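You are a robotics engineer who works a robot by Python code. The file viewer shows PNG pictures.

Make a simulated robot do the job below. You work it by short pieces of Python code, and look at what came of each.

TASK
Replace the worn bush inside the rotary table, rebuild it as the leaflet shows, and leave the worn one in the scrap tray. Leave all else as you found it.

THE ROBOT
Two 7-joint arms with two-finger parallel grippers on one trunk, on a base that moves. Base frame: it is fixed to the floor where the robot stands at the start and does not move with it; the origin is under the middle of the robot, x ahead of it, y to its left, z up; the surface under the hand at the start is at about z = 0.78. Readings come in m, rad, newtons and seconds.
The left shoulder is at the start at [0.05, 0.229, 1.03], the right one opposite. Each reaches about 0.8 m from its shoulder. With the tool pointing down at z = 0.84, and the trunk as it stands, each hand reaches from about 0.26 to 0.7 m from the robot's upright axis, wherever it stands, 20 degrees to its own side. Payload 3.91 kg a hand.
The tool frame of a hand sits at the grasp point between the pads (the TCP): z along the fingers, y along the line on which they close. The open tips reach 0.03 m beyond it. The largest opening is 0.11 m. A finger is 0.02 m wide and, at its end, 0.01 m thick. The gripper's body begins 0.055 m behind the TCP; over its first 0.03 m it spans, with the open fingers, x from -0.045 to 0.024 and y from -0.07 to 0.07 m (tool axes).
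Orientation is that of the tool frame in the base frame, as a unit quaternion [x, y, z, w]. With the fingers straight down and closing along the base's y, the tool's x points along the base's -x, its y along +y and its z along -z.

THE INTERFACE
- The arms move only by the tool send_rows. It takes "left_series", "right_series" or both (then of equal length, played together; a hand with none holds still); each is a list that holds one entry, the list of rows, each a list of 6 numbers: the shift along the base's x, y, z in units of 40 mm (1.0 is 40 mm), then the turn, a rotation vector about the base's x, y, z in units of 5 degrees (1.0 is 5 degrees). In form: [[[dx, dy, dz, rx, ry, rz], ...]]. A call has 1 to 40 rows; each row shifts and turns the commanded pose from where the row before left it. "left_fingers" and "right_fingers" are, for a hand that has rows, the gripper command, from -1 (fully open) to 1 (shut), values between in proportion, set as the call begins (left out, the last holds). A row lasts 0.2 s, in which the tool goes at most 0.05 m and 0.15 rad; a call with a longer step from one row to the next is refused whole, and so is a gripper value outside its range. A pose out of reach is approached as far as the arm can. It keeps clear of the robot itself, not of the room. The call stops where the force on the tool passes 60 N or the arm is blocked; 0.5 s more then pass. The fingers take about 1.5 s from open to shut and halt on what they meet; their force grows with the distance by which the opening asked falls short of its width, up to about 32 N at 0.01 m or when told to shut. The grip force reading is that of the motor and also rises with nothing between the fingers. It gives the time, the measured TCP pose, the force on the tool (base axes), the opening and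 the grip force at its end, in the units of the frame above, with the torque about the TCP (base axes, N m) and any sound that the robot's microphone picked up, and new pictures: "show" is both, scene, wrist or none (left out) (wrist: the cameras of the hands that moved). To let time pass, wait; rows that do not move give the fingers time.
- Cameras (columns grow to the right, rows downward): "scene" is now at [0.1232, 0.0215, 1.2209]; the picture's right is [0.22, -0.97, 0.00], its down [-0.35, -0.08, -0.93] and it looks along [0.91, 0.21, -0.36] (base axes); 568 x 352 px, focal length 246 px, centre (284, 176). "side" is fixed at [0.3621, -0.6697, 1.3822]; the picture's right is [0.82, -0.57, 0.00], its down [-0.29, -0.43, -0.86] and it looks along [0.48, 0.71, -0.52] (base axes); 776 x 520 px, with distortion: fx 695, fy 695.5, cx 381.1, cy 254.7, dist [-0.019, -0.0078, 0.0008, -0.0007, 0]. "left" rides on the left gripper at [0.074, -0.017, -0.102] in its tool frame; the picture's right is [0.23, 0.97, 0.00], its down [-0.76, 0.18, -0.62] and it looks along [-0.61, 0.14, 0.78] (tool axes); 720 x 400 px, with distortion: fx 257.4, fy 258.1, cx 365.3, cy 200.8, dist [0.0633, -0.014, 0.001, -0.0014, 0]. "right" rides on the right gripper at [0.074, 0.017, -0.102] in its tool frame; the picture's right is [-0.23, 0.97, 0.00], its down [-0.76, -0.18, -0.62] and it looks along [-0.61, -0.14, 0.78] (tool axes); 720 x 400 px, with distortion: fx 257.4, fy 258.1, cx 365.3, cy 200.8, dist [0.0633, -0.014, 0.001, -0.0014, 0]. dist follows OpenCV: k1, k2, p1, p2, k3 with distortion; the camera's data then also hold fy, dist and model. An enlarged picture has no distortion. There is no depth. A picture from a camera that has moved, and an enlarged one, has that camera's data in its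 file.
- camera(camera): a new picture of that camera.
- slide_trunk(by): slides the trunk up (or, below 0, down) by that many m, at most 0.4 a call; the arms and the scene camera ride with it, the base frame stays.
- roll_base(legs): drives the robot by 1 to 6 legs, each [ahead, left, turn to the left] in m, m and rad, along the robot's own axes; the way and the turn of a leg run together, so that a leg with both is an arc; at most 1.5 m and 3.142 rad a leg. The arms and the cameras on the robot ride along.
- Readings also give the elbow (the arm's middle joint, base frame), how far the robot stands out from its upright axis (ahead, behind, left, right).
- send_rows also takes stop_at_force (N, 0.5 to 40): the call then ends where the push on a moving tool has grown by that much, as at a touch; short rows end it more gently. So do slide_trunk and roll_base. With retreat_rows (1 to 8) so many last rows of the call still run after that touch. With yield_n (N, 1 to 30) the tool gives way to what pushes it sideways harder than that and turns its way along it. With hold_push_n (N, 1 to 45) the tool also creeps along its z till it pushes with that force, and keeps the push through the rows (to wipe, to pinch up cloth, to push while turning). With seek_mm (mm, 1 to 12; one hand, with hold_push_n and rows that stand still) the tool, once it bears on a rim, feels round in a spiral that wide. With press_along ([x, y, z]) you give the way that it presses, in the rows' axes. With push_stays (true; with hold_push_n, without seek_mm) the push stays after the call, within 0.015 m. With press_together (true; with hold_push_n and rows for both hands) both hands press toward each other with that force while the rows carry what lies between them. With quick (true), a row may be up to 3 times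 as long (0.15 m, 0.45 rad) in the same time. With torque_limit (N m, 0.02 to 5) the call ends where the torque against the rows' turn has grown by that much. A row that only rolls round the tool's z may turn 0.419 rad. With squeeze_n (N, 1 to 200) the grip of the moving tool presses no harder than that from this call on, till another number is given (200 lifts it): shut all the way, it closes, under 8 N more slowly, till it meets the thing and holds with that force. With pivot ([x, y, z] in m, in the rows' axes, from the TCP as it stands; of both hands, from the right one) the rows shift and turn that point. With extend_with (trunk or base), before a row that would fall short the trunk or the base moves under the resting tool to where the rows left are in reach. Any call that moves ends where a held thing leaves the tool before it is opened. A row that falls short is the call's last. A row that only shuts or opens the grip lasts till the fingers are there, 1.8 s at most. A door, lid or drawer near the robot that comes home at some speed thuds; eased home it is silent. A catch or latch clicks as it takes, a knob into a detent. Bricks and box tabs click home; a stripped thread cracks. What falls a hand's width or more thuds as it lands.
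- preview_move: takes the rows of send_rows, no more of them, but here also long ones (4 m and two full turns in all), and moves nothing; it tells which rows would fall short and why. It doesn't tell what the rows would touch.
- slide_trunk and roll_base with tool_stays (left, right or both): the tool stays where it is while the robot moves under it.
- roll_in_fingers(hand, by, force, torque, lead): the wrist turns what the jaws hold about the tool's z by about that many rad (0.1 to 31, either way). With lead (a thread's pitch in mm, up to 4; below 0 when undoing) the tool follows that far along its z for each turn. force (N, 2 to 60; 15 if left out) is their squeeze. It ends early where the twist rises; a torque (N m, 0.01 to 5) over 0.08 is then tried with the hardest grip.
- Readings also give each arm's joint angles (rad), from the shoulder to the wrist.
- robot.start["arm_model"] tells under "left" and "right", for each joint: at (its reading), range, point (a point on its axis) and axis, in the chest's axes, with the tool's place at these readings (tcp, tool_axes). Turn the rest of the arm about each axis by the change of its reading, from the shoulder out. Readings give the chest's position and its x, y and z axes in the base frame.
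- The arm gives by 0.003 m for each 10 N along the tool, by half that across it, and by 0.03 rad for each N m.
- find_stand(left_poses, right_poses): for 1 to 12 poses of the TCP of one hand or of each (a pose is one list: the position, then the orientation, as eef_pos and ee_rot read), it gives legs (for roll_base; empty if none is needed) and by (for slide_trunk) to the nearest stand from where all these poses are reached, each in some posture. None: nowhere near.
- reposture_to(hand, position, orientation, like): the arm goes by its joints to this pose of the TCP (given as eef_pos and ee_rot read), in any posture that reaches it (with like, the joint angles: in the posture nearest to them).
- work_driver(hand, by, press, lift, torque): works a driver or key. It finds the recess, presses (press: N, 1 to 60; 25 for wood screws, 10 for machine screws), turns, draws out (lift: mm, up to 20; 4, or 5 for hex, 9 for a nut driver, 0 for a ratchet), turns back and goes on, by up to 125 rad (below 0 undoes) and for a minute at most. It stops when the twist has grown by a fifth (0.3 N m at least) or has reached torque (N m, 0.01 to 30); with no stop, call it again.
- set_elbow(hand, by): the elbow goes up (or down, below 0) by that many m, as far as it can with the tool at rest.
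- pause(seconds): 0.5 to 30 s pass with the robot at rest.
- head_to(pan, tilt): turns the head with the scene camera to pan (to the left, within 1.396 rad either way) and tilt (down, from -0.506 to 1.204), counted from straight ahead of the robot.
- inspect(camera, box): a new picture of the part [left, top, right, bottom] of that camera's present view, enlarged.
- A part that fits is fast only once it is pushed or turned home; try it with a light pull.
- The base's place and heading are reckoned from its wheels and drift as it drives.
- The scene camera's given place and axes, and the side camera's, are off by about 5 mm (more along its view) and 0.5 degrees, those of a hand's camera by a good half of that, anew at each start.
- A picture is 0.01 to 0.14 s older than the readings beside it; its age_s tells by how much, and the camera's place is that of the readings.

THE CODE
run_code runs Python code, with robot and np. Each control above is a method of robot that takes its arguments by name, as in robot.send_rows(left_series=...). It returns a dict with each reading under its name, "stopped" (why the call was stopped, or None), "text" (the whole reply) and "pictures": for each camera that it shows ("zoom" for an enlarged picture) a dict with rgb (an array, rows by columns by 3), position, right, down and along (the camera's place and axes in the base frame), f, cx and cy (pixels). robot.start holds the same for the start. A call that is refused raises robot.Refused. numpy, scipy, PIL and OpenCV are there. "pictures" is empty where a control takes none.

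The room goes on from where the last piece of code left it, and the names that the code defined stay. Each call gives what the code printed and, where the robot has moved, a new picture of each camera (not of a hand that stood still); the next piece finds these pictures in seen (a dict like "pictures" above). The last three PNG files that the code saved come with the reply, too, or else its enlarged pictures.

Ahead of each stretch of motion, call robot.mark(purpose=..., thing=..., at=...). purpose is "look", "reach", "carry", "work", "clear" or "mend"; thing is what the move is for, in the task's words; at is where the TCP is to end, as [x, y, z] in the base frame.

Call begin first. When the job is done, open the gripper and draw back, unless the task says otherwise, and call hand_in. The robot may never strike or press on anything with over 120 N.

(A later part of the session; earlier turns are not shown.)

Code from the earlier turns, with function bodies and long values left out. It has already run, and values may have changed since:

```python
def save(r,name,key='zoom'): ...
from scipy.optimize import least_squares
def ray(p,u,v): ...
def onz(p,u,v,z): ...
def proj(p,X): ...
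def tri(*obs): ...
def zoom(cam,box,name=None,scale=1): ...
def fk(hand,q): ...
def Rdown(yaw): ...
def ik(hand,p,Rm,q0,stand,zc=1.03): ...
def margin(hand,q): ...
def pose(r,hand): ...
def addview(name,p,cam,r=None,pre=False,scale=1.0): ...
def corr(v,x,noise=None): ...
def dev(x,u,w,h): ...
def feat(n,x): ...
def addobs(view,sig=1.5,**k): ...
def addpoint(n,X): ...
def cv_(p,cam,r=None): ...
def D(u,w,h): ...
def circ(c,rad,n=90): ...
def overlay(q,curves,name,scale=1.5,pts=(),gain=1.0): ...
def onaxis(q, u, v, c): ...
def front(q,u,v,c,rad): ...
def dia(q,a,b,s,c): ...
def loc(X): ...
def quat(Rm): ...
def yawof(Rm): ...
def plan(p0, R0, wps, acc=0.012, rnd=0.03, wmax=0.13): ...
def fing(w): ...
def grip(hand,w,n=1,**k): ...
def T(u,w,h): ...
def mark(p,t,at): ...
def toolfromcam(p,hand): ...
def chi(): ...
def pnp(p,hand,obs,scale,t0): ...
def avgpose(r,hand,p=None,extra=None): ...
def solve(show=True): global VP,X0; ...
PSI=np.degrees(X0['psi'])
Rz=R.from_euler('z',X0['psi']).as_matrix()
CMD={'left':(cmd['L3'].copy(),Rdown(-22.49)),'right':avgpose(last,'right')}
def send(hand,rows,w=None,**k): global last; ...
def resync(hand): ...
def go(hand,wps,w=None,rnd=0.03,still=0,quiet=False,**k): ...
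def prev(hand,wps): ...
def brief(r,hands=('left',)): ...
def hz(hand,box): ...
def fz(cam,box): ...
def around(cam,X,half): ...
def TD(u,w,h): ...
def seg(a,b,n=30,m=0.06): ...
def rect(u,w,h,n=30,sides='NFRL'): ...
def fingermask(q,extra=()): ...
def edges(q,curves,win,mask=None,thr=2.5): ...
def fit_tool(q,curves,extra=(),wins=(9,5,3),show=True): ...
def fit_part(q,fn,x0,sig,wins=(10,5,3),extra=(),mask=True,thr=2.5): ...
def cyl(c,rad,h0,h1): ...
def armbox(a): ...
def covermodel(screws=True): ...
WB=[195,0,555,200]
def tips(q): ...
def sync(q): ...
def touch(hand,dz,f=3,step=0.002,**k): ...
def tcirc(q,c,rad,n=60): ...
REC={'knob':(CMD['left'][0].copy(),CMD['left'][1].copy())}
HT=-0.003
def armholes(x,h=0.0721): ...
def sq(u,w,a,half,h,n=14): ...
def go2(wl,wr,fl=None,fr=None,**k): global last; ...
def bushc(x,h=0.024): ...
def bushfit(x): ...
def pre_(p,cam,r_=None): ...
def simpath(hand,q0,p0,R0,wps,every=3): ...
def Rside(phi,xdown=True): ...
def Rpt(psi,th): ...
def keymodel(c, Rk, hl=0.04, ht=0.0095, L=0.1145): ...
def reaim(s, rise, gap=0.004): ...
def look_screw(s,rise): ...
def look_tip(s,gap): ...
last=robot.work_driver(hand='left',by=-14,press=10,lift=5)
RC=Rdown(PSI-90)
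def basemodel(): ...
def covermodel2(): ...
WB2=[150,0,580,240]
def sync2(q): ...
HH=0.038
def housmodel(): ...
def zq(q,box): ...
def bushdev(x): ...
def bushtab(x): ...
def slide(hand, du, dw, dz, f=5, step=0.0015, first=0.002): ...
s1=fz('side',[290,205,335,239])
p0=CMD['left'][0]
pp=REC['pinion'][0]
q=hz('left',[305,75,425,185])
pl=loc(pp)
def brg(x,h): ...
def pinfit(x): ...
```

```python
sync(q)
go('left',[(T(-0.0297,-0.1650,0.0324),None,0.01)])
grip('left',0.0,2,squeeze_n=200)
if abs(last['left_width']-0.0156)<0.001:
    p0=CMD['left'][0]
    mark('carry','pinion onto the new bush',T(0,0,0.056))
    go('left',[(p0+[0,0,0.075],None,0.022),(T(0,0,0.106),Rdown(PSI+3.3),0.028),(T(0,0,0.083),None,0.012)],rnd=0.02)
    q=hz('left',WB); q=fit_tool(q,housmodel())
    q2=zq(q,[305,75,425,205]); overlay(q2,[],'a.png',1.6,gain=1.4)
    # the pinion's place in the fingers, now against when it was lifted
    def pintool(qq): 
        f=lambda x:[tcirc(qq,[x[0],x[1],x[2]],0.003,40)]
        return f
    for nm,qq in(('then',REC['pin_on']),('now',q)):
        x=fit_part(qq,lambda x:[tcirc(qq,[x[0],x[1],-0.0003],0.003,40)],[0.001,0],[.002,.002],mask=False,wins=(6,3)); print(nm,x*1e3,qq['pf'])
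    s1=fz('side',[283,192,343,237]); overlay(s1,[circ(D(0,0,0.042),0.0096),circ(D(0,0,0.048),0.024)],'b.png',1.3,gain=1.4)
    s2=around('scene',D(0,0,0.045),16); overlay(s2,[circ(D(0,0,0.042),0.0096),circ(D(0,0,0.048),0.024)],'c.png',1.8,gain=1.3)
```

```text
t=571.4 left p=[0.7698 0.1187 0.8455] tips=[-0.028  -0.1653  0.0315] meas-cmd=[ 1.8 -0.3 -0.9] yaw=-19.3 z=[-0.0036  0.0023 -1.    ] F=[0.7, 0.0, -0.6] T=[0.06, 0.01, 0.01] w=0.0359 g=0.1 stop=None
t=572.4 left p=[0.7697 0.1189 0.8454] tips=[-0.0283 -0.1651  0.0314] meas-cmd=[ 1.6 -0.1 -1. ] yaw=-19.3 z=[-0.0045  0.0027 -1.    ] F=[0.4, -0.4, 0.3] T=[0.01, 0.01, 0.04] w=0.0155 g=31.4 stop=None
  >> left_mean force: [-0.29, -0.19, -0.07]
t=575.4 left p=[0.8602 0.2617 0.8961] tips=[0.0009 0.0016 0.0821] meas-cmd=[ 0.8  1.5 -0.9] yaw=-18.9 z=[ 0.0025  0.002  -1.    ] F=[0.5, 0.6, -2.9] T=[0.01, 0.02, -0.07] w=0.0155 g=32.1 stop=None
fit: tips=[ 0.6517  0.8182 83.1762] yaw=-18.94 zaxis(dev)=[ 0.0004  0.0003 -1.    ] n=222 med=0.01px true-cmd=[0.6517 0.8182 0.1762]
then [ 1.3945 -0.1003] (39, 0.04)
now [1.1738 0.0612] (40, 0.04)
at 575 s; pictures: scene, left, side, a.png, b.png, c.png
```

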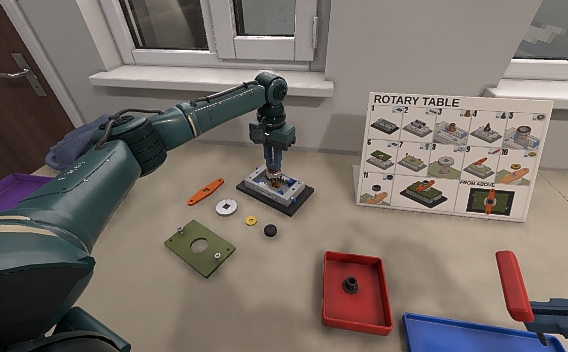

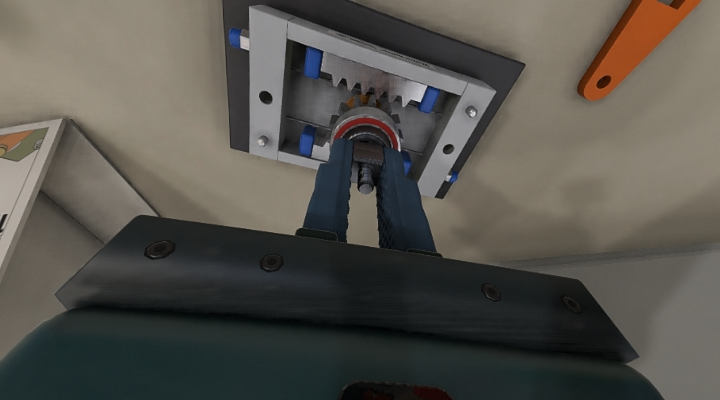

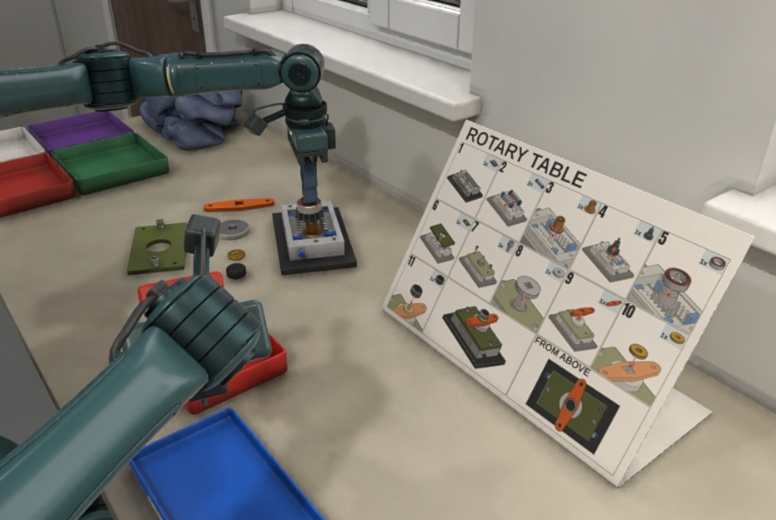

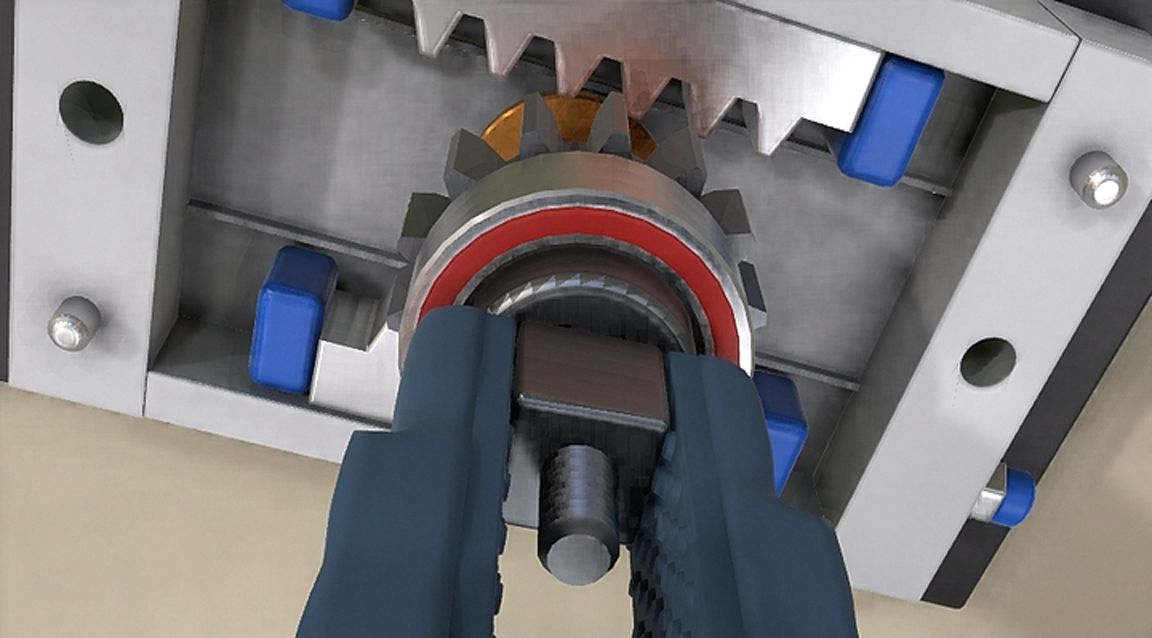

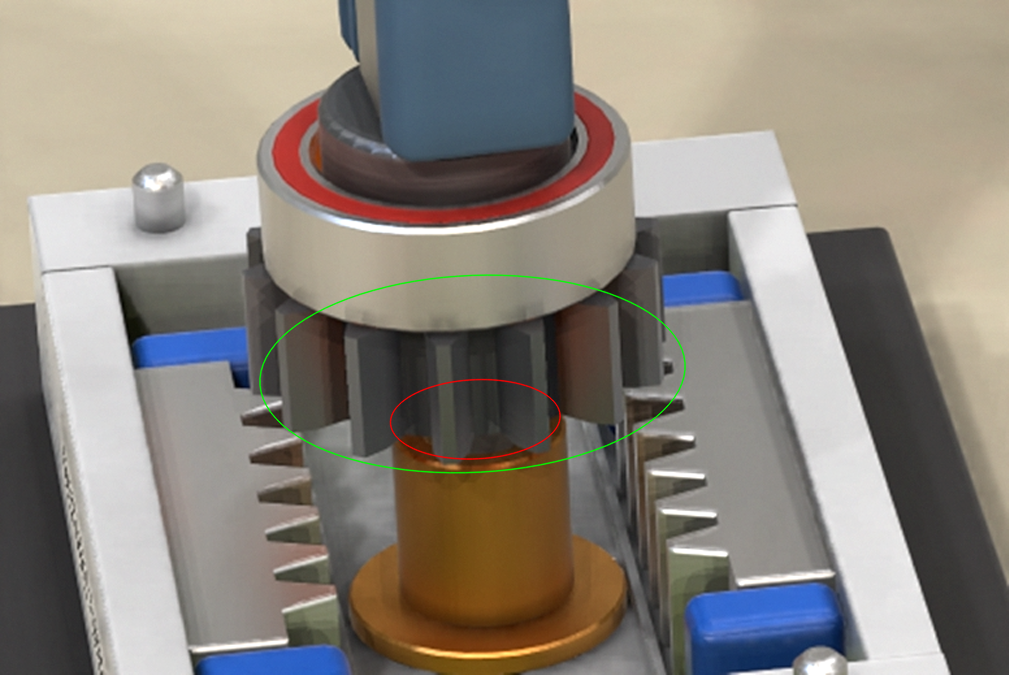

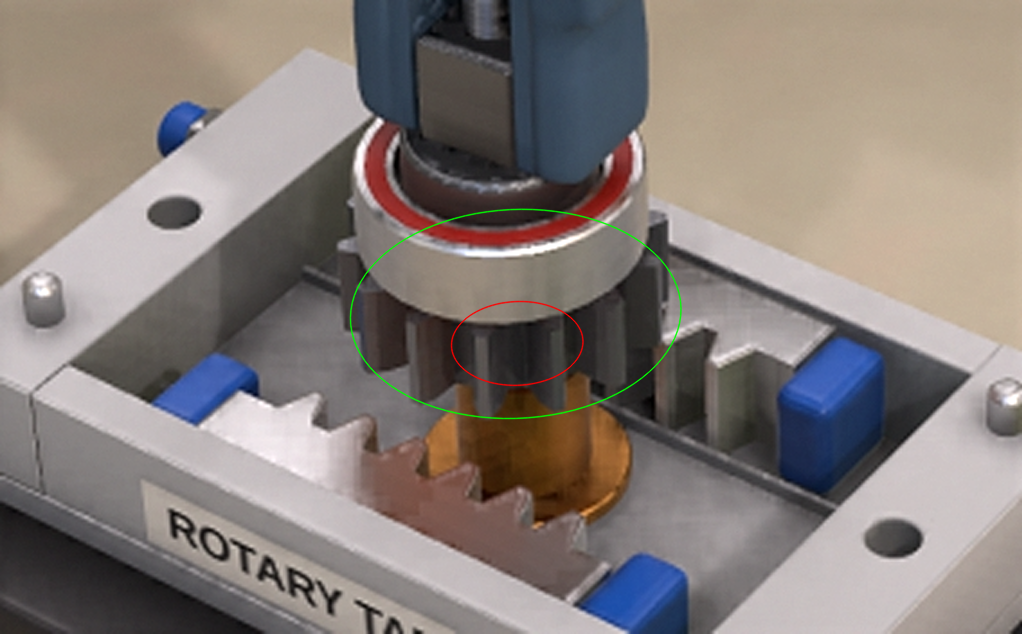

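```python
qq=hz('left',WB); print(tips(qq)*1e3)
E=edges(qq,housmodel(),9,fingermask(qq)); hm=housmodel()
d=np.array([((proj(qq,hm[e[0]][e[1]])[0]-e[2])@e[3]) for e in E]); print(len(E),np.round(d[::6],2))
qq=fit_tool(qq,housmodel()); print(np.round(qq['d'][::6],2))
overlay(qq,housmodel(),'a.png',2)
```

```text
[ 0.5998  1.0643 82.4293]
218 [ 0.75  1.    2.5   2.25  2.25  2.    1.75 -0.5  -0.25  0.    0.25  1.   -1.5   0.5   2.    1.    0.   -0.25  1.25  2.5   2.5   2.25  2.25  2.25  0.    0.25
  0.5   0.75  0.75 -0.    0.25  0.5   0.    0.25  0.25  0.25  0.5 ]
fit: tips=[ 0.65    0.8122 83.1751] yaw=-18.95 zaxis(dev)=[ 0.0004  0.0004 -1.    ] n=222 med=0.01px true-cmd=[0.65   0.8122 0.1751]
[-0.25  0.25  0.01  0.01  0.01  0.01  0.25 -0.5  -0.25  0.    0.    0.01  0.5   0.49  0.    0.26  0.25  0.24  0.5   0.26 -0.23  0.01  0.01  0.01 -0.01 -0.
  0.25  0.26  2.01 -0.26 -0.01 -0.01 -0.01 -0.01 -0.   -0.   -0.  ]
at 575 s; pictures: a.png
```

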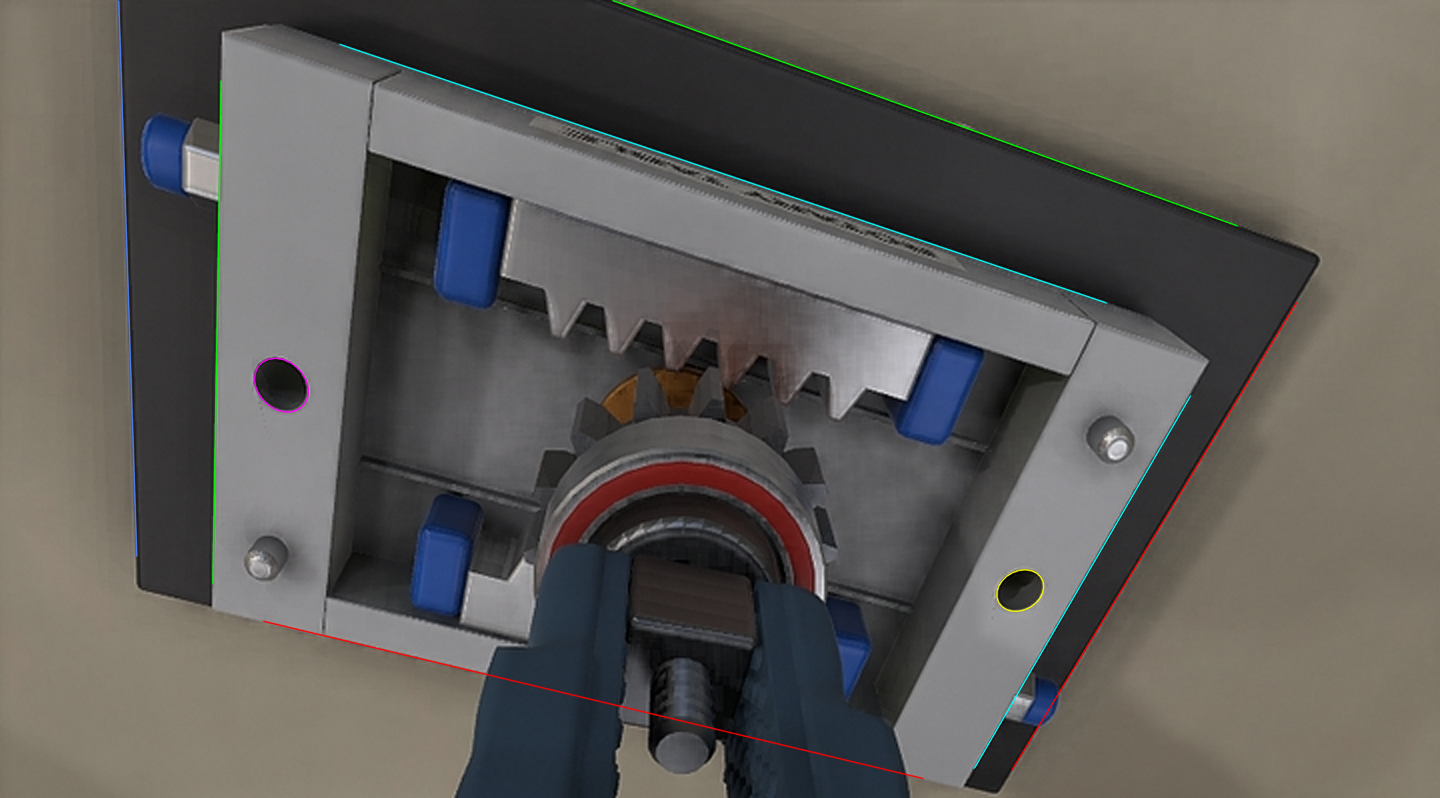

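```python
sync(q)
d=Rz@np.array([0.0015,-0.0006,-0.002])
send('left',[np.r_[d/0.04,0,0,-0.05]])
q=hz('left',WB); q=fit_tool(q,housmodel()); sync(q); t_=tips(q)
s1=fz('side',[283,192,343,237]); overlay(s1,[circ(D(0,0,0.042),0.0096),circ(D(0,0,0.047),0.024),seg(D(0,0,0.02),D(0,0,0.09),3,0)],'a.png',1.3,gain=1.4)
if abs(t_[0]-0.0022)<0.0009 and abs(t_[1])<0.0008:
    slide('left',0,0,0.029,f=6,step=0.0015)
    q=hz('left',WB); q=fit_tool(q,housmodel())
s1=fz('side',[283,192,343,237]); overlay(s1,[],'b.png',1.3,gain=1.4)
overlay(zq(q,[305,75,425,205]),[],'c.png',1.6,gain=1.4)
```

```text
fit: tips=[ 2.0529 -1.0366 80.9919] yaw=-19.48 zaxis(dev)=[-0.0008  0.0007 -1.    ] n=220 med=0.24px true-cmd=[-0.0988 -1.2547 -0.1843]
at 576 s; pictures: scene, side, a.png, b.png, c.png
```

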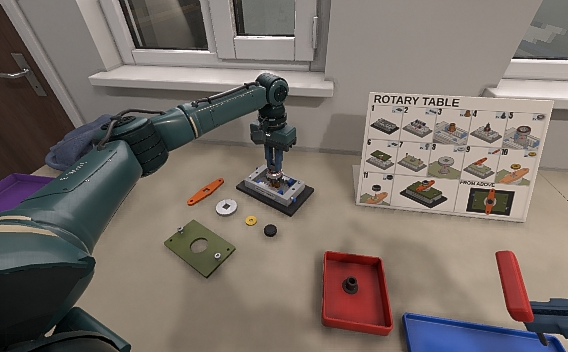

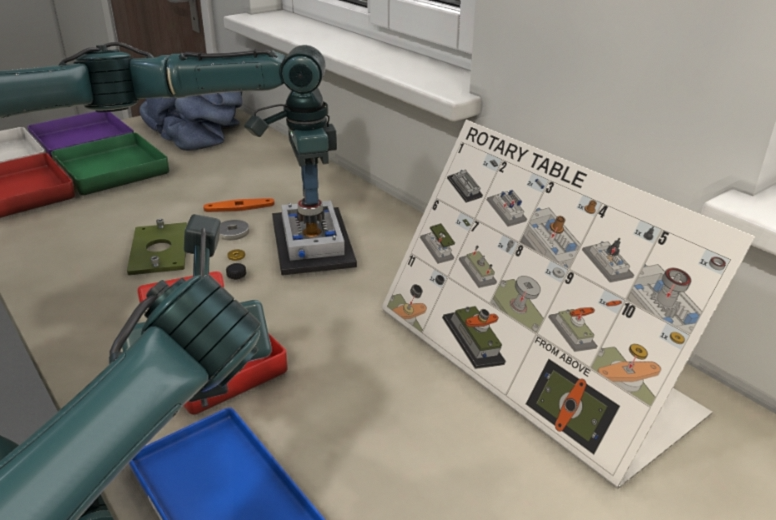

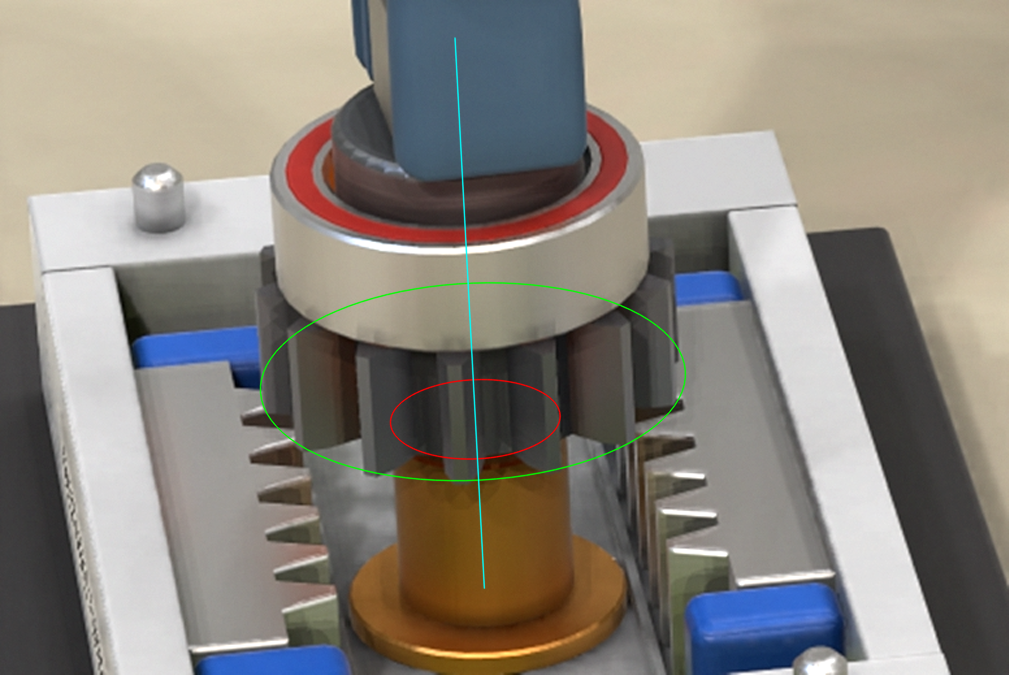

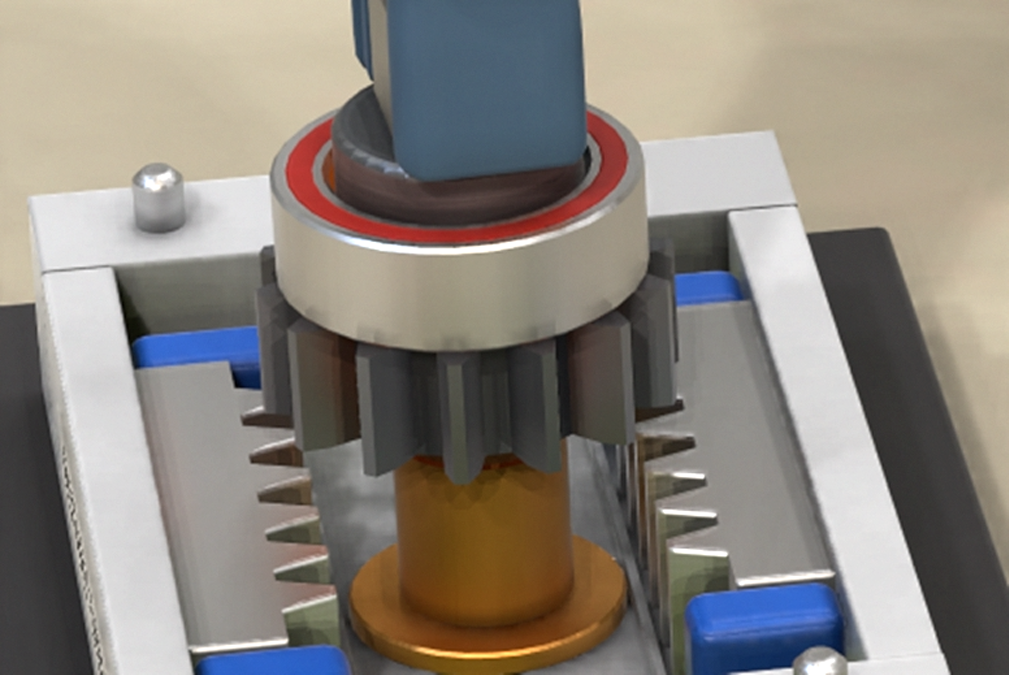

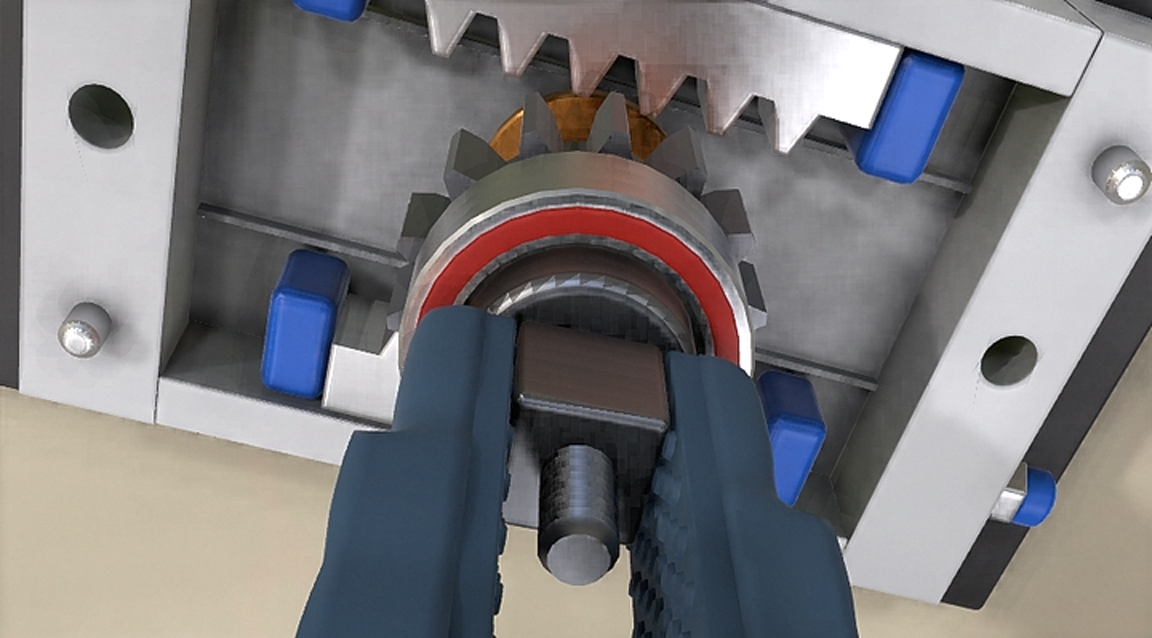

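```python
slide('left',0.0004,0.0004,0.029,f=6,step=0.0015,first=0.001)
q=hz('left',WB); q=fit_tool(q,housmodel())
s1=fz('side',[283,192,343,237]); overlay(s1,[],'b.png',1.3,gain=1.4)
overlay(zq(q,[305,75,425,205]),[],'c.png',1.6,gain=1.4)
```

```text
t=580.1 left p=[0.8616 0.259  0.8679] tips=[ 0.0031 -0.0005  0.054 ] meas-cmd=[0.7 0.1 2. ] yaw=-19.4 z=[ 0.0005  0.0023 -1.    ] F=[-0.6, 1.0, 1.5] T=[0.0, 0.1, 0.03] w=0.0155 g=32.4 stop=None
fit: tips=[ 2.7673 -0.2624 55.0258] yaw=-19.44 zaxis(dev)=[-0.0011  0.0006 -1.    ] n=209 med=0.23px true-cmd=[0.3144 0.3742 3.0339]
at 580 s; pictures: scene, left, side, b.png, c.png
```

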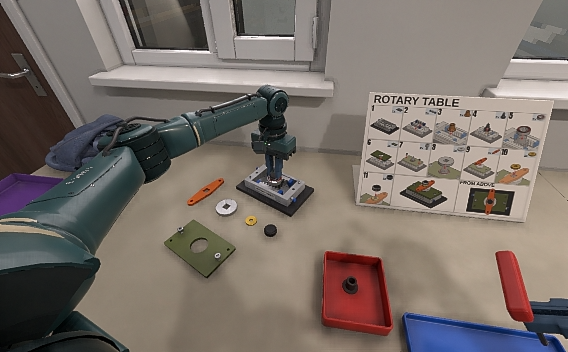

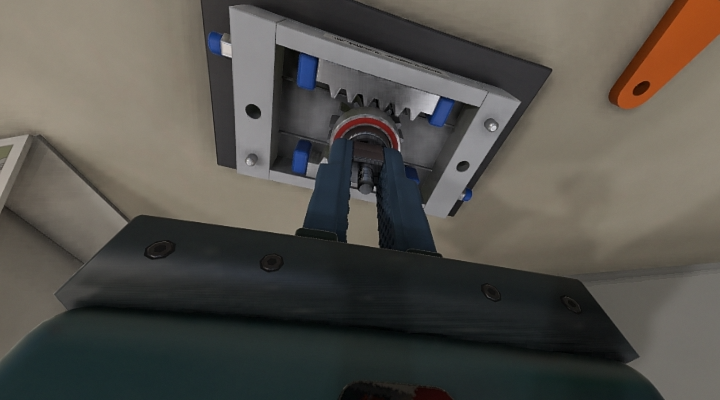

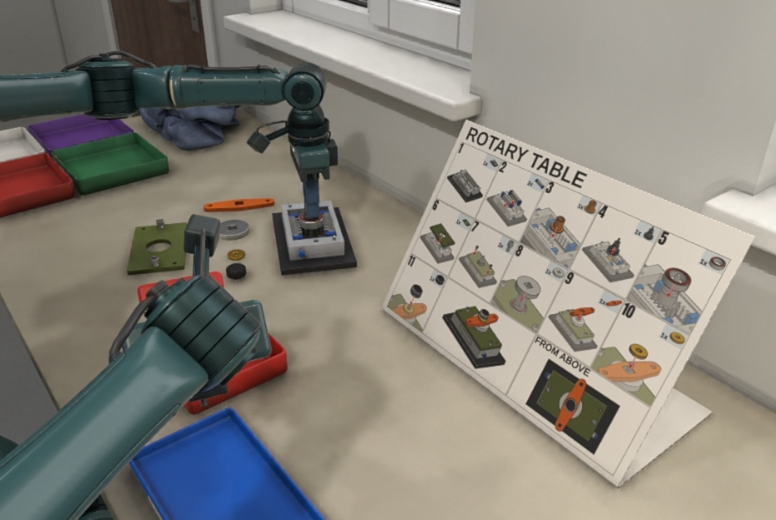

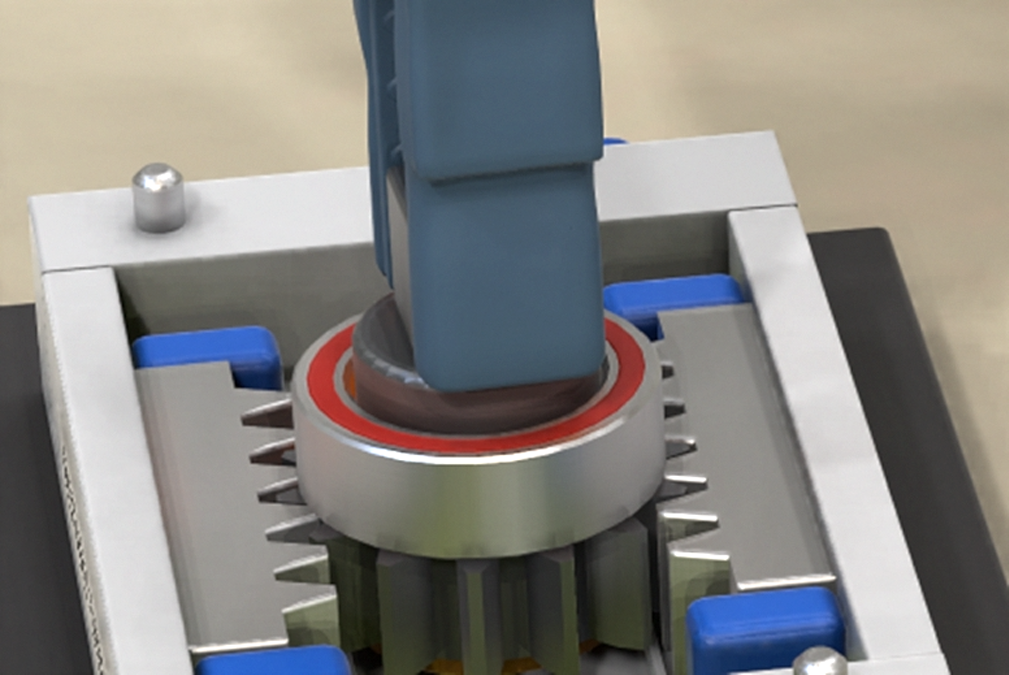

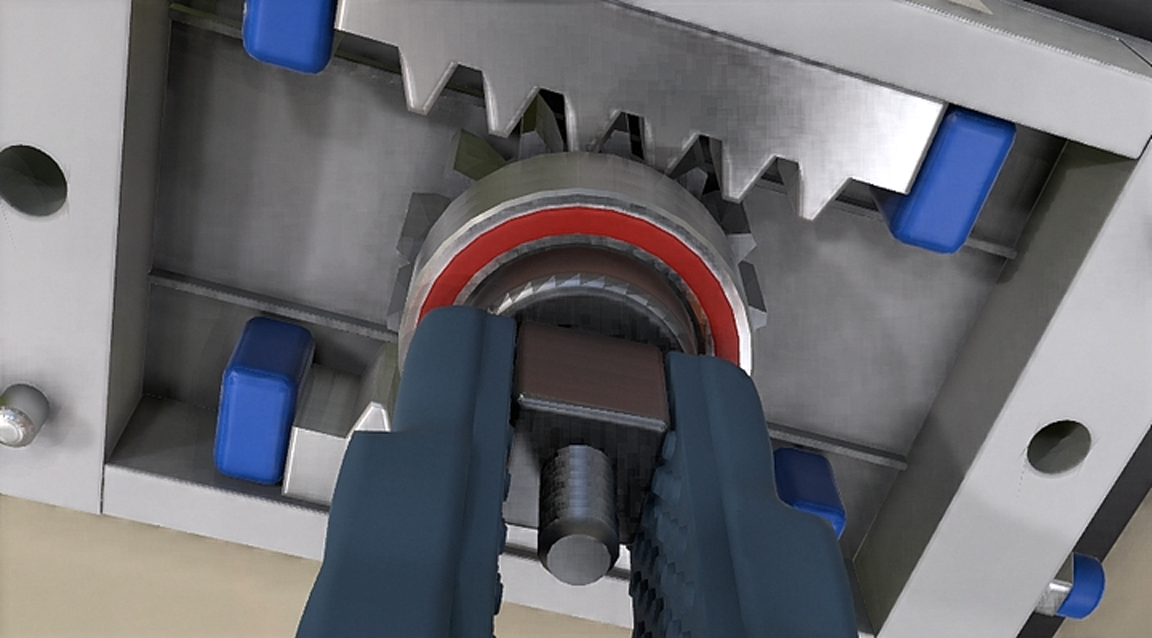

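```python
mark('clear','pinion',T(0,0,0.11))
d=Rz@np.array([-0.0003,0,0.0028])
send('left',[np.r_[d/0.04,0,0,0]]); send('left',[np.zeros(6)],w=0.04)
p0=CMD['left'][0]; pc,Rc=REC['cover']
mark('reach','cover',pc)
go('left',[(p0+[0,0,0.055],None,0.02),(T(-0.07,0.008,0.112),Rdown(PSI-20),0.03)],quiet=True,rnd=0.02)
go('left',[(pc+[0,0,0.085],Rc,0.035),(pc+[0,0,0.025],None,0.02)],w=0.108)
overlay(fz('side',[262,178,368,278]),[],'b.png',1.6,gain=1.2)
q=hz('left',WB2); cl=loc(pc)
def covertab(x,h=HT+0.0072):
    c,s=np.cos(x[2]),np.sin(x[2]); Pt=lambda u,w:D(x[0]+c*u-s*w,x[1]+s*u+c*w,h); a,b=X0['hu'],X0['hw']
    return [seg(Pt(-a,-b),Pt(-a,b)),seg(Pt(a,-b),Pt(a,b)),seg(Pt(-a,-b),Pt(a,-b)),seg(Pt(-a,b),Pt(a,b)),circ(Pt(0,0),0.0213,60),circ(Pt(X0['da'],-X0['db']),0.0034,20),circ(Pt(-X0['da'],X0['db']),0.0034,20)]
x=fit_part(q,covertab,[cl[0],cl[1],0],[.002,.002,.01],wins=(8,4,3)); print(x*1e3,q['pf'],tips(q)*1e3,yawof(q['tool'][1])-PSI)
overlay(q,covertab(x),'a.png',1.6)
```

```text
t=586.8 left p=[0.6297 0.3865 0.838 ] tips=[-0.2597  0.0285  0.0241] meas-cmd=[ 0.1 -1.  -0.9] yaw=-112.2 z=[ 0.0049 -0.     -1.    ] F=[-0.5, -0.5, -0.4] T=[-0.01, -0.02, -0.01] w=0.1077 g=0.1 stop=None
[-259.5825   29.7877   15.1088] (125, 0.82) [-259.7679   28.8124   24.3619] -89.66706244864737
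at 587 s; pictures: scene, left, side, b.png, a.png
```

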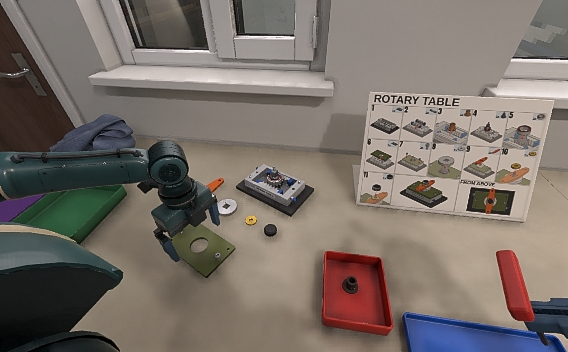

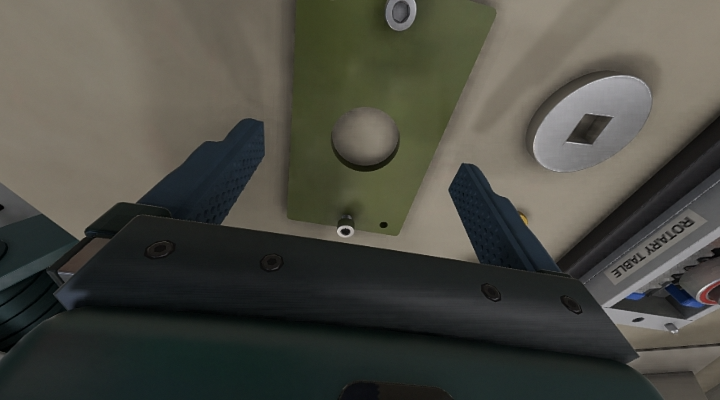

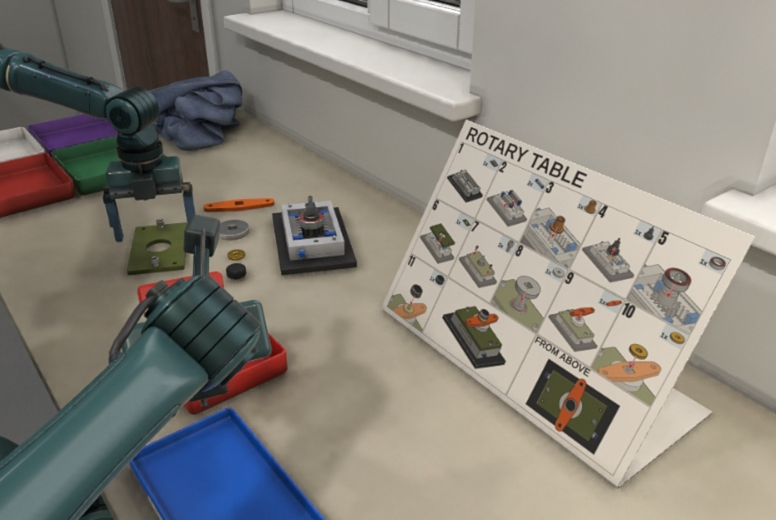

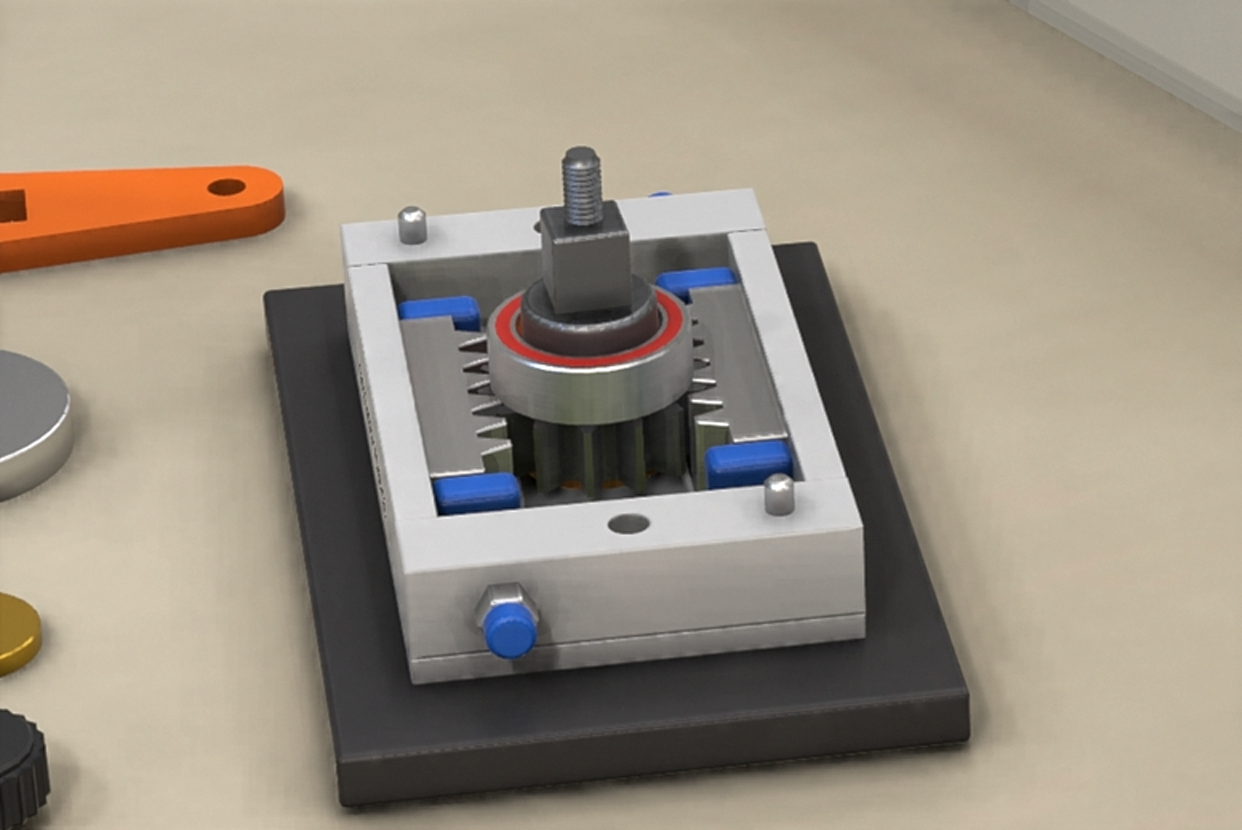

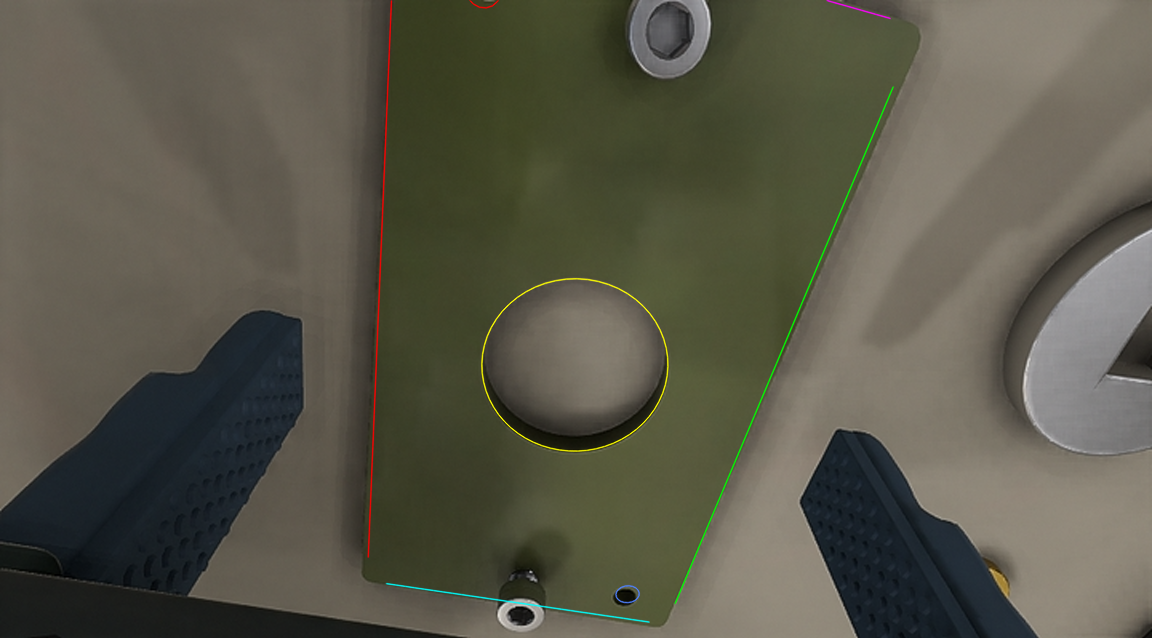

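```python
x=fit_part(q,lambda x:covertab(x,x[3]),[cl[0],cl[1],0,0.0052],[.002,.002,.01,.003],wins=(8,4,3)); print(x*1e3,q['pf']); CV=x
s1=fz('side',[290,198,335,232]); s2=around('scene',D(0,0,0.048),13)
def bearing(x): return [circ(D(x[0],x[1],0.0478),0.0188,70),circ(D(x[0],x[1],0.0478),0.0158,70)]
def refmodel(): return [circ(D(0,s*X0['s'],HH),0.0042,24) for s in(-1,1)]+rect(X0['hu'],X0['hw'],HH)
def fixcam(s,curves):
    # slide a fixed camera's picture so that the model's edges fit
    for win in(8,4):
        E=edges(s,curves,win); A=np.array([e[3] for e in E]); b=np.array([(e[2]-proj(s,curves[e[0]][e[1]])[0])@e[3] for e in E])
        dd=least_squares(lambda z:A@z-b,[0,0],loss='cauchy',f_scale=0.7).x; s['cx']+=dd[0]; s['cy']+=dd[1]
    return s
s2=fixcam(around('scene',D(0,0,0.04),24),refmodel())
xb=fit_part(s1,bearing,[0.0008,0],[.002,.002],wins=(8,5,3),mask=False); print('side',xb*1e3,s1['pf'])
xc=fit_part(s2,bearing,[0.0008,0],[.002,.002],wins=(4,3),mask=False); print('scene',xc*1e3,s2['pf'])
overlay(s1,bearing(xb),'a.png',1.3); overlay(s2,bearing(xc)+refmodel(),'b.png',2)
```

```text
[-259.6844   30.6192    2.8008    6.3343] (141, 0.17)
side [0.7804 0.0481] (76, 0.34)
scene [2.1929 0.9044] (109, 0.91)
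at 587 s; pictures: a.png, b.png
```

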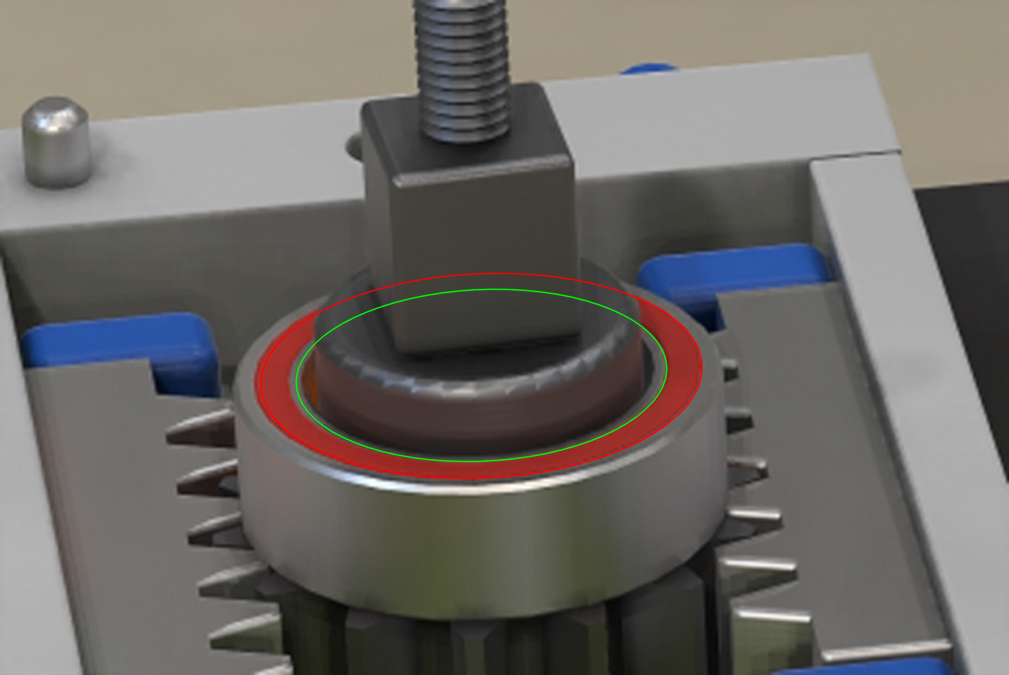

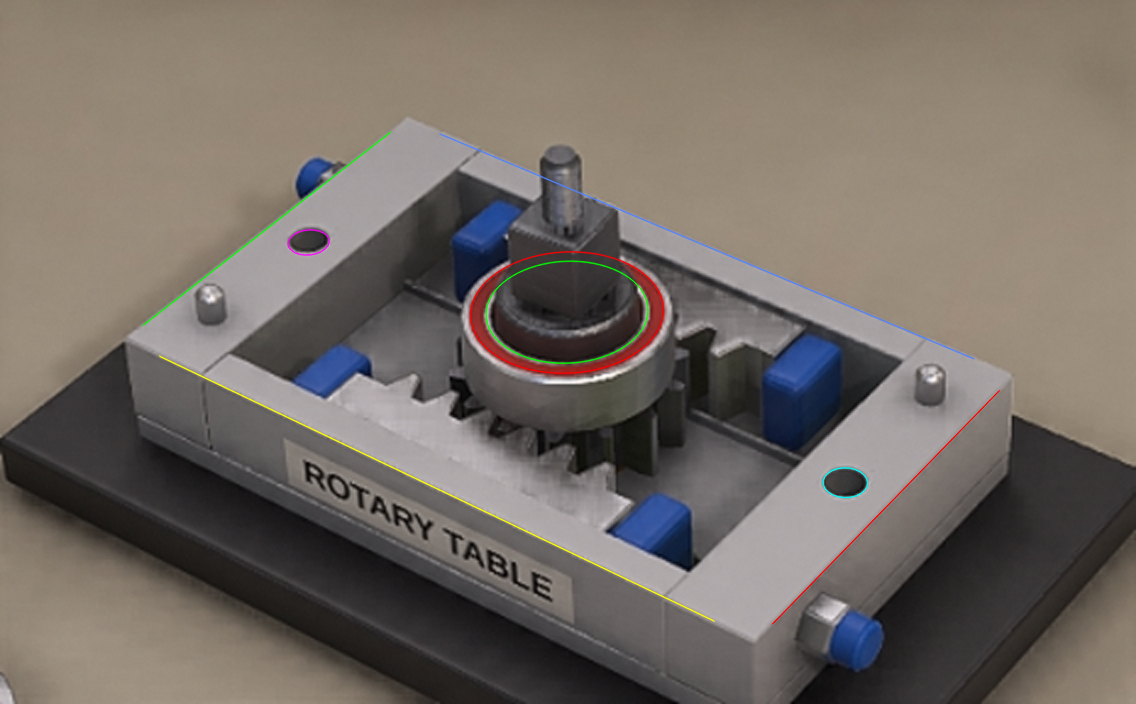

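```python
sync(q)
go('left',[(T(CV[0],CV[1],CV[3]-0.0060),Rdown(PSI-90+np.degrees(CV[2])),0.01)])
grip('left',0.0,2,squeeze_n=200)
if abs(last['left_width']-0.0899)<0.001:
    p0=CMD['left'][0]
    mark('carry','cover with its screws onto the housing',T(0,0,0.039))
    go('left',[(p0+[0,0,0.03],None,0.01),(p0+[0,0,0.12],None,0.025),(T(0,0,0.122),RC,0.028),(T(0.0005,0,0.058),None,0.012)],rnd=0.025)
    q=hz('left',WB2)
    def covertool(qq):
        def fn(x):
            tp,tR=qq['tool']; c,s=np.cos(x[2]),np.sin(x[2]); a,b=X0['hu'],X0['hw']
            Pt=lambda i,j: tp+tR@np.array([x[0]+c*i-s*j,x[1]+s*i+c*j,x[3]+x[4]*i])
            t=np.linspace(0,2*np.pi,60)
            return [seg(Pt(-b,-a),Pt(b,-a)),seg(Pt(-b,a),Pt(b,a)),seg(Pt(b,-a),Pt(b,a)),np.array([Pt(0.0213*np.cos(k),0.0213*np.sin(k)) for k in t]),np.array([Pt(X0['db']+0.0034*np.cos(k),-X0['da']+0.0034*np.sin(k)) for k in t[::3]])]
        return fn
    for nm,qq in(('then',REC['cover_on']),('now',q)):
        x=fit_part(qq,covertool(qq),[0,0,0,0.0243,0],[.002,.001,.01,.002,.01],wins=(7,4,3)); print(nm,x*1e3,qq['pf'])
    overlay(q,covertool(q)(x),'a.png',1.6)
    s1=fz('side',[262,170,368,270]); overlay(s1,rect(X0['hu'],X0['hw'],0.064),'b.png',1.6,gain=1.2)
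    s2=fixcam(around('scene',D(0,0,0.045),28),basemodel()); overlay(s2,rect(X0['hu'],X0['hw'],0.064),'c.png',2,gain=1.2)
```

```text
t=587.8 left p=[0.6319 0.3894 0.816 ] tips=[-0.2588  0.032   0.0021] meas-cmd=[0.7 1.4 1.8] yaw=-112.2 z=[ 0.0058 -0.0013 -1.    ] F=[0.4, -0.2, 0.2] T=[-0.02, -0.01, -0.01] w=0.1077 g=0.0 stop=None
t=589.0 left p=[0.6314 0.3894 0.8145] tips=[-0.2596  0.0316  0.0006] meas-cmd=[0.2 1.1 0.3] yaw=-112.3 z=[-0.0042 -0.0014 -1.    ] F=[-0.1, -0.7, -0.5] T=[0.17, 0.0, -0.01] w=0.0895 g=31.6 stop=None
  >> left_mean force: [-0.24, 0.28, 0.29]
t=594.2 left p=[0.8605 0.2633 0.8722] tips=[0.0004 0.003  0.0582] meas-cmd=[-0.   3.   0.2] yaw=-112.2 z=[-0.003 -0.001 -1.   ] F=[0.3, -0.2, -2.9] T=[0.0, 0.03, 0.0] w=0.0895 g=32.3 stop=None
then [ 0.1197 -0.2679  0.8391 24.4914  7.364 ] (93, 0.18)
now [-1.2754 -0.1907  2.9625 25.8355 -1.346 ] (111, 0.15)
at 594 s; pictures: scene, left, side, a.png, b.png, c.png
```

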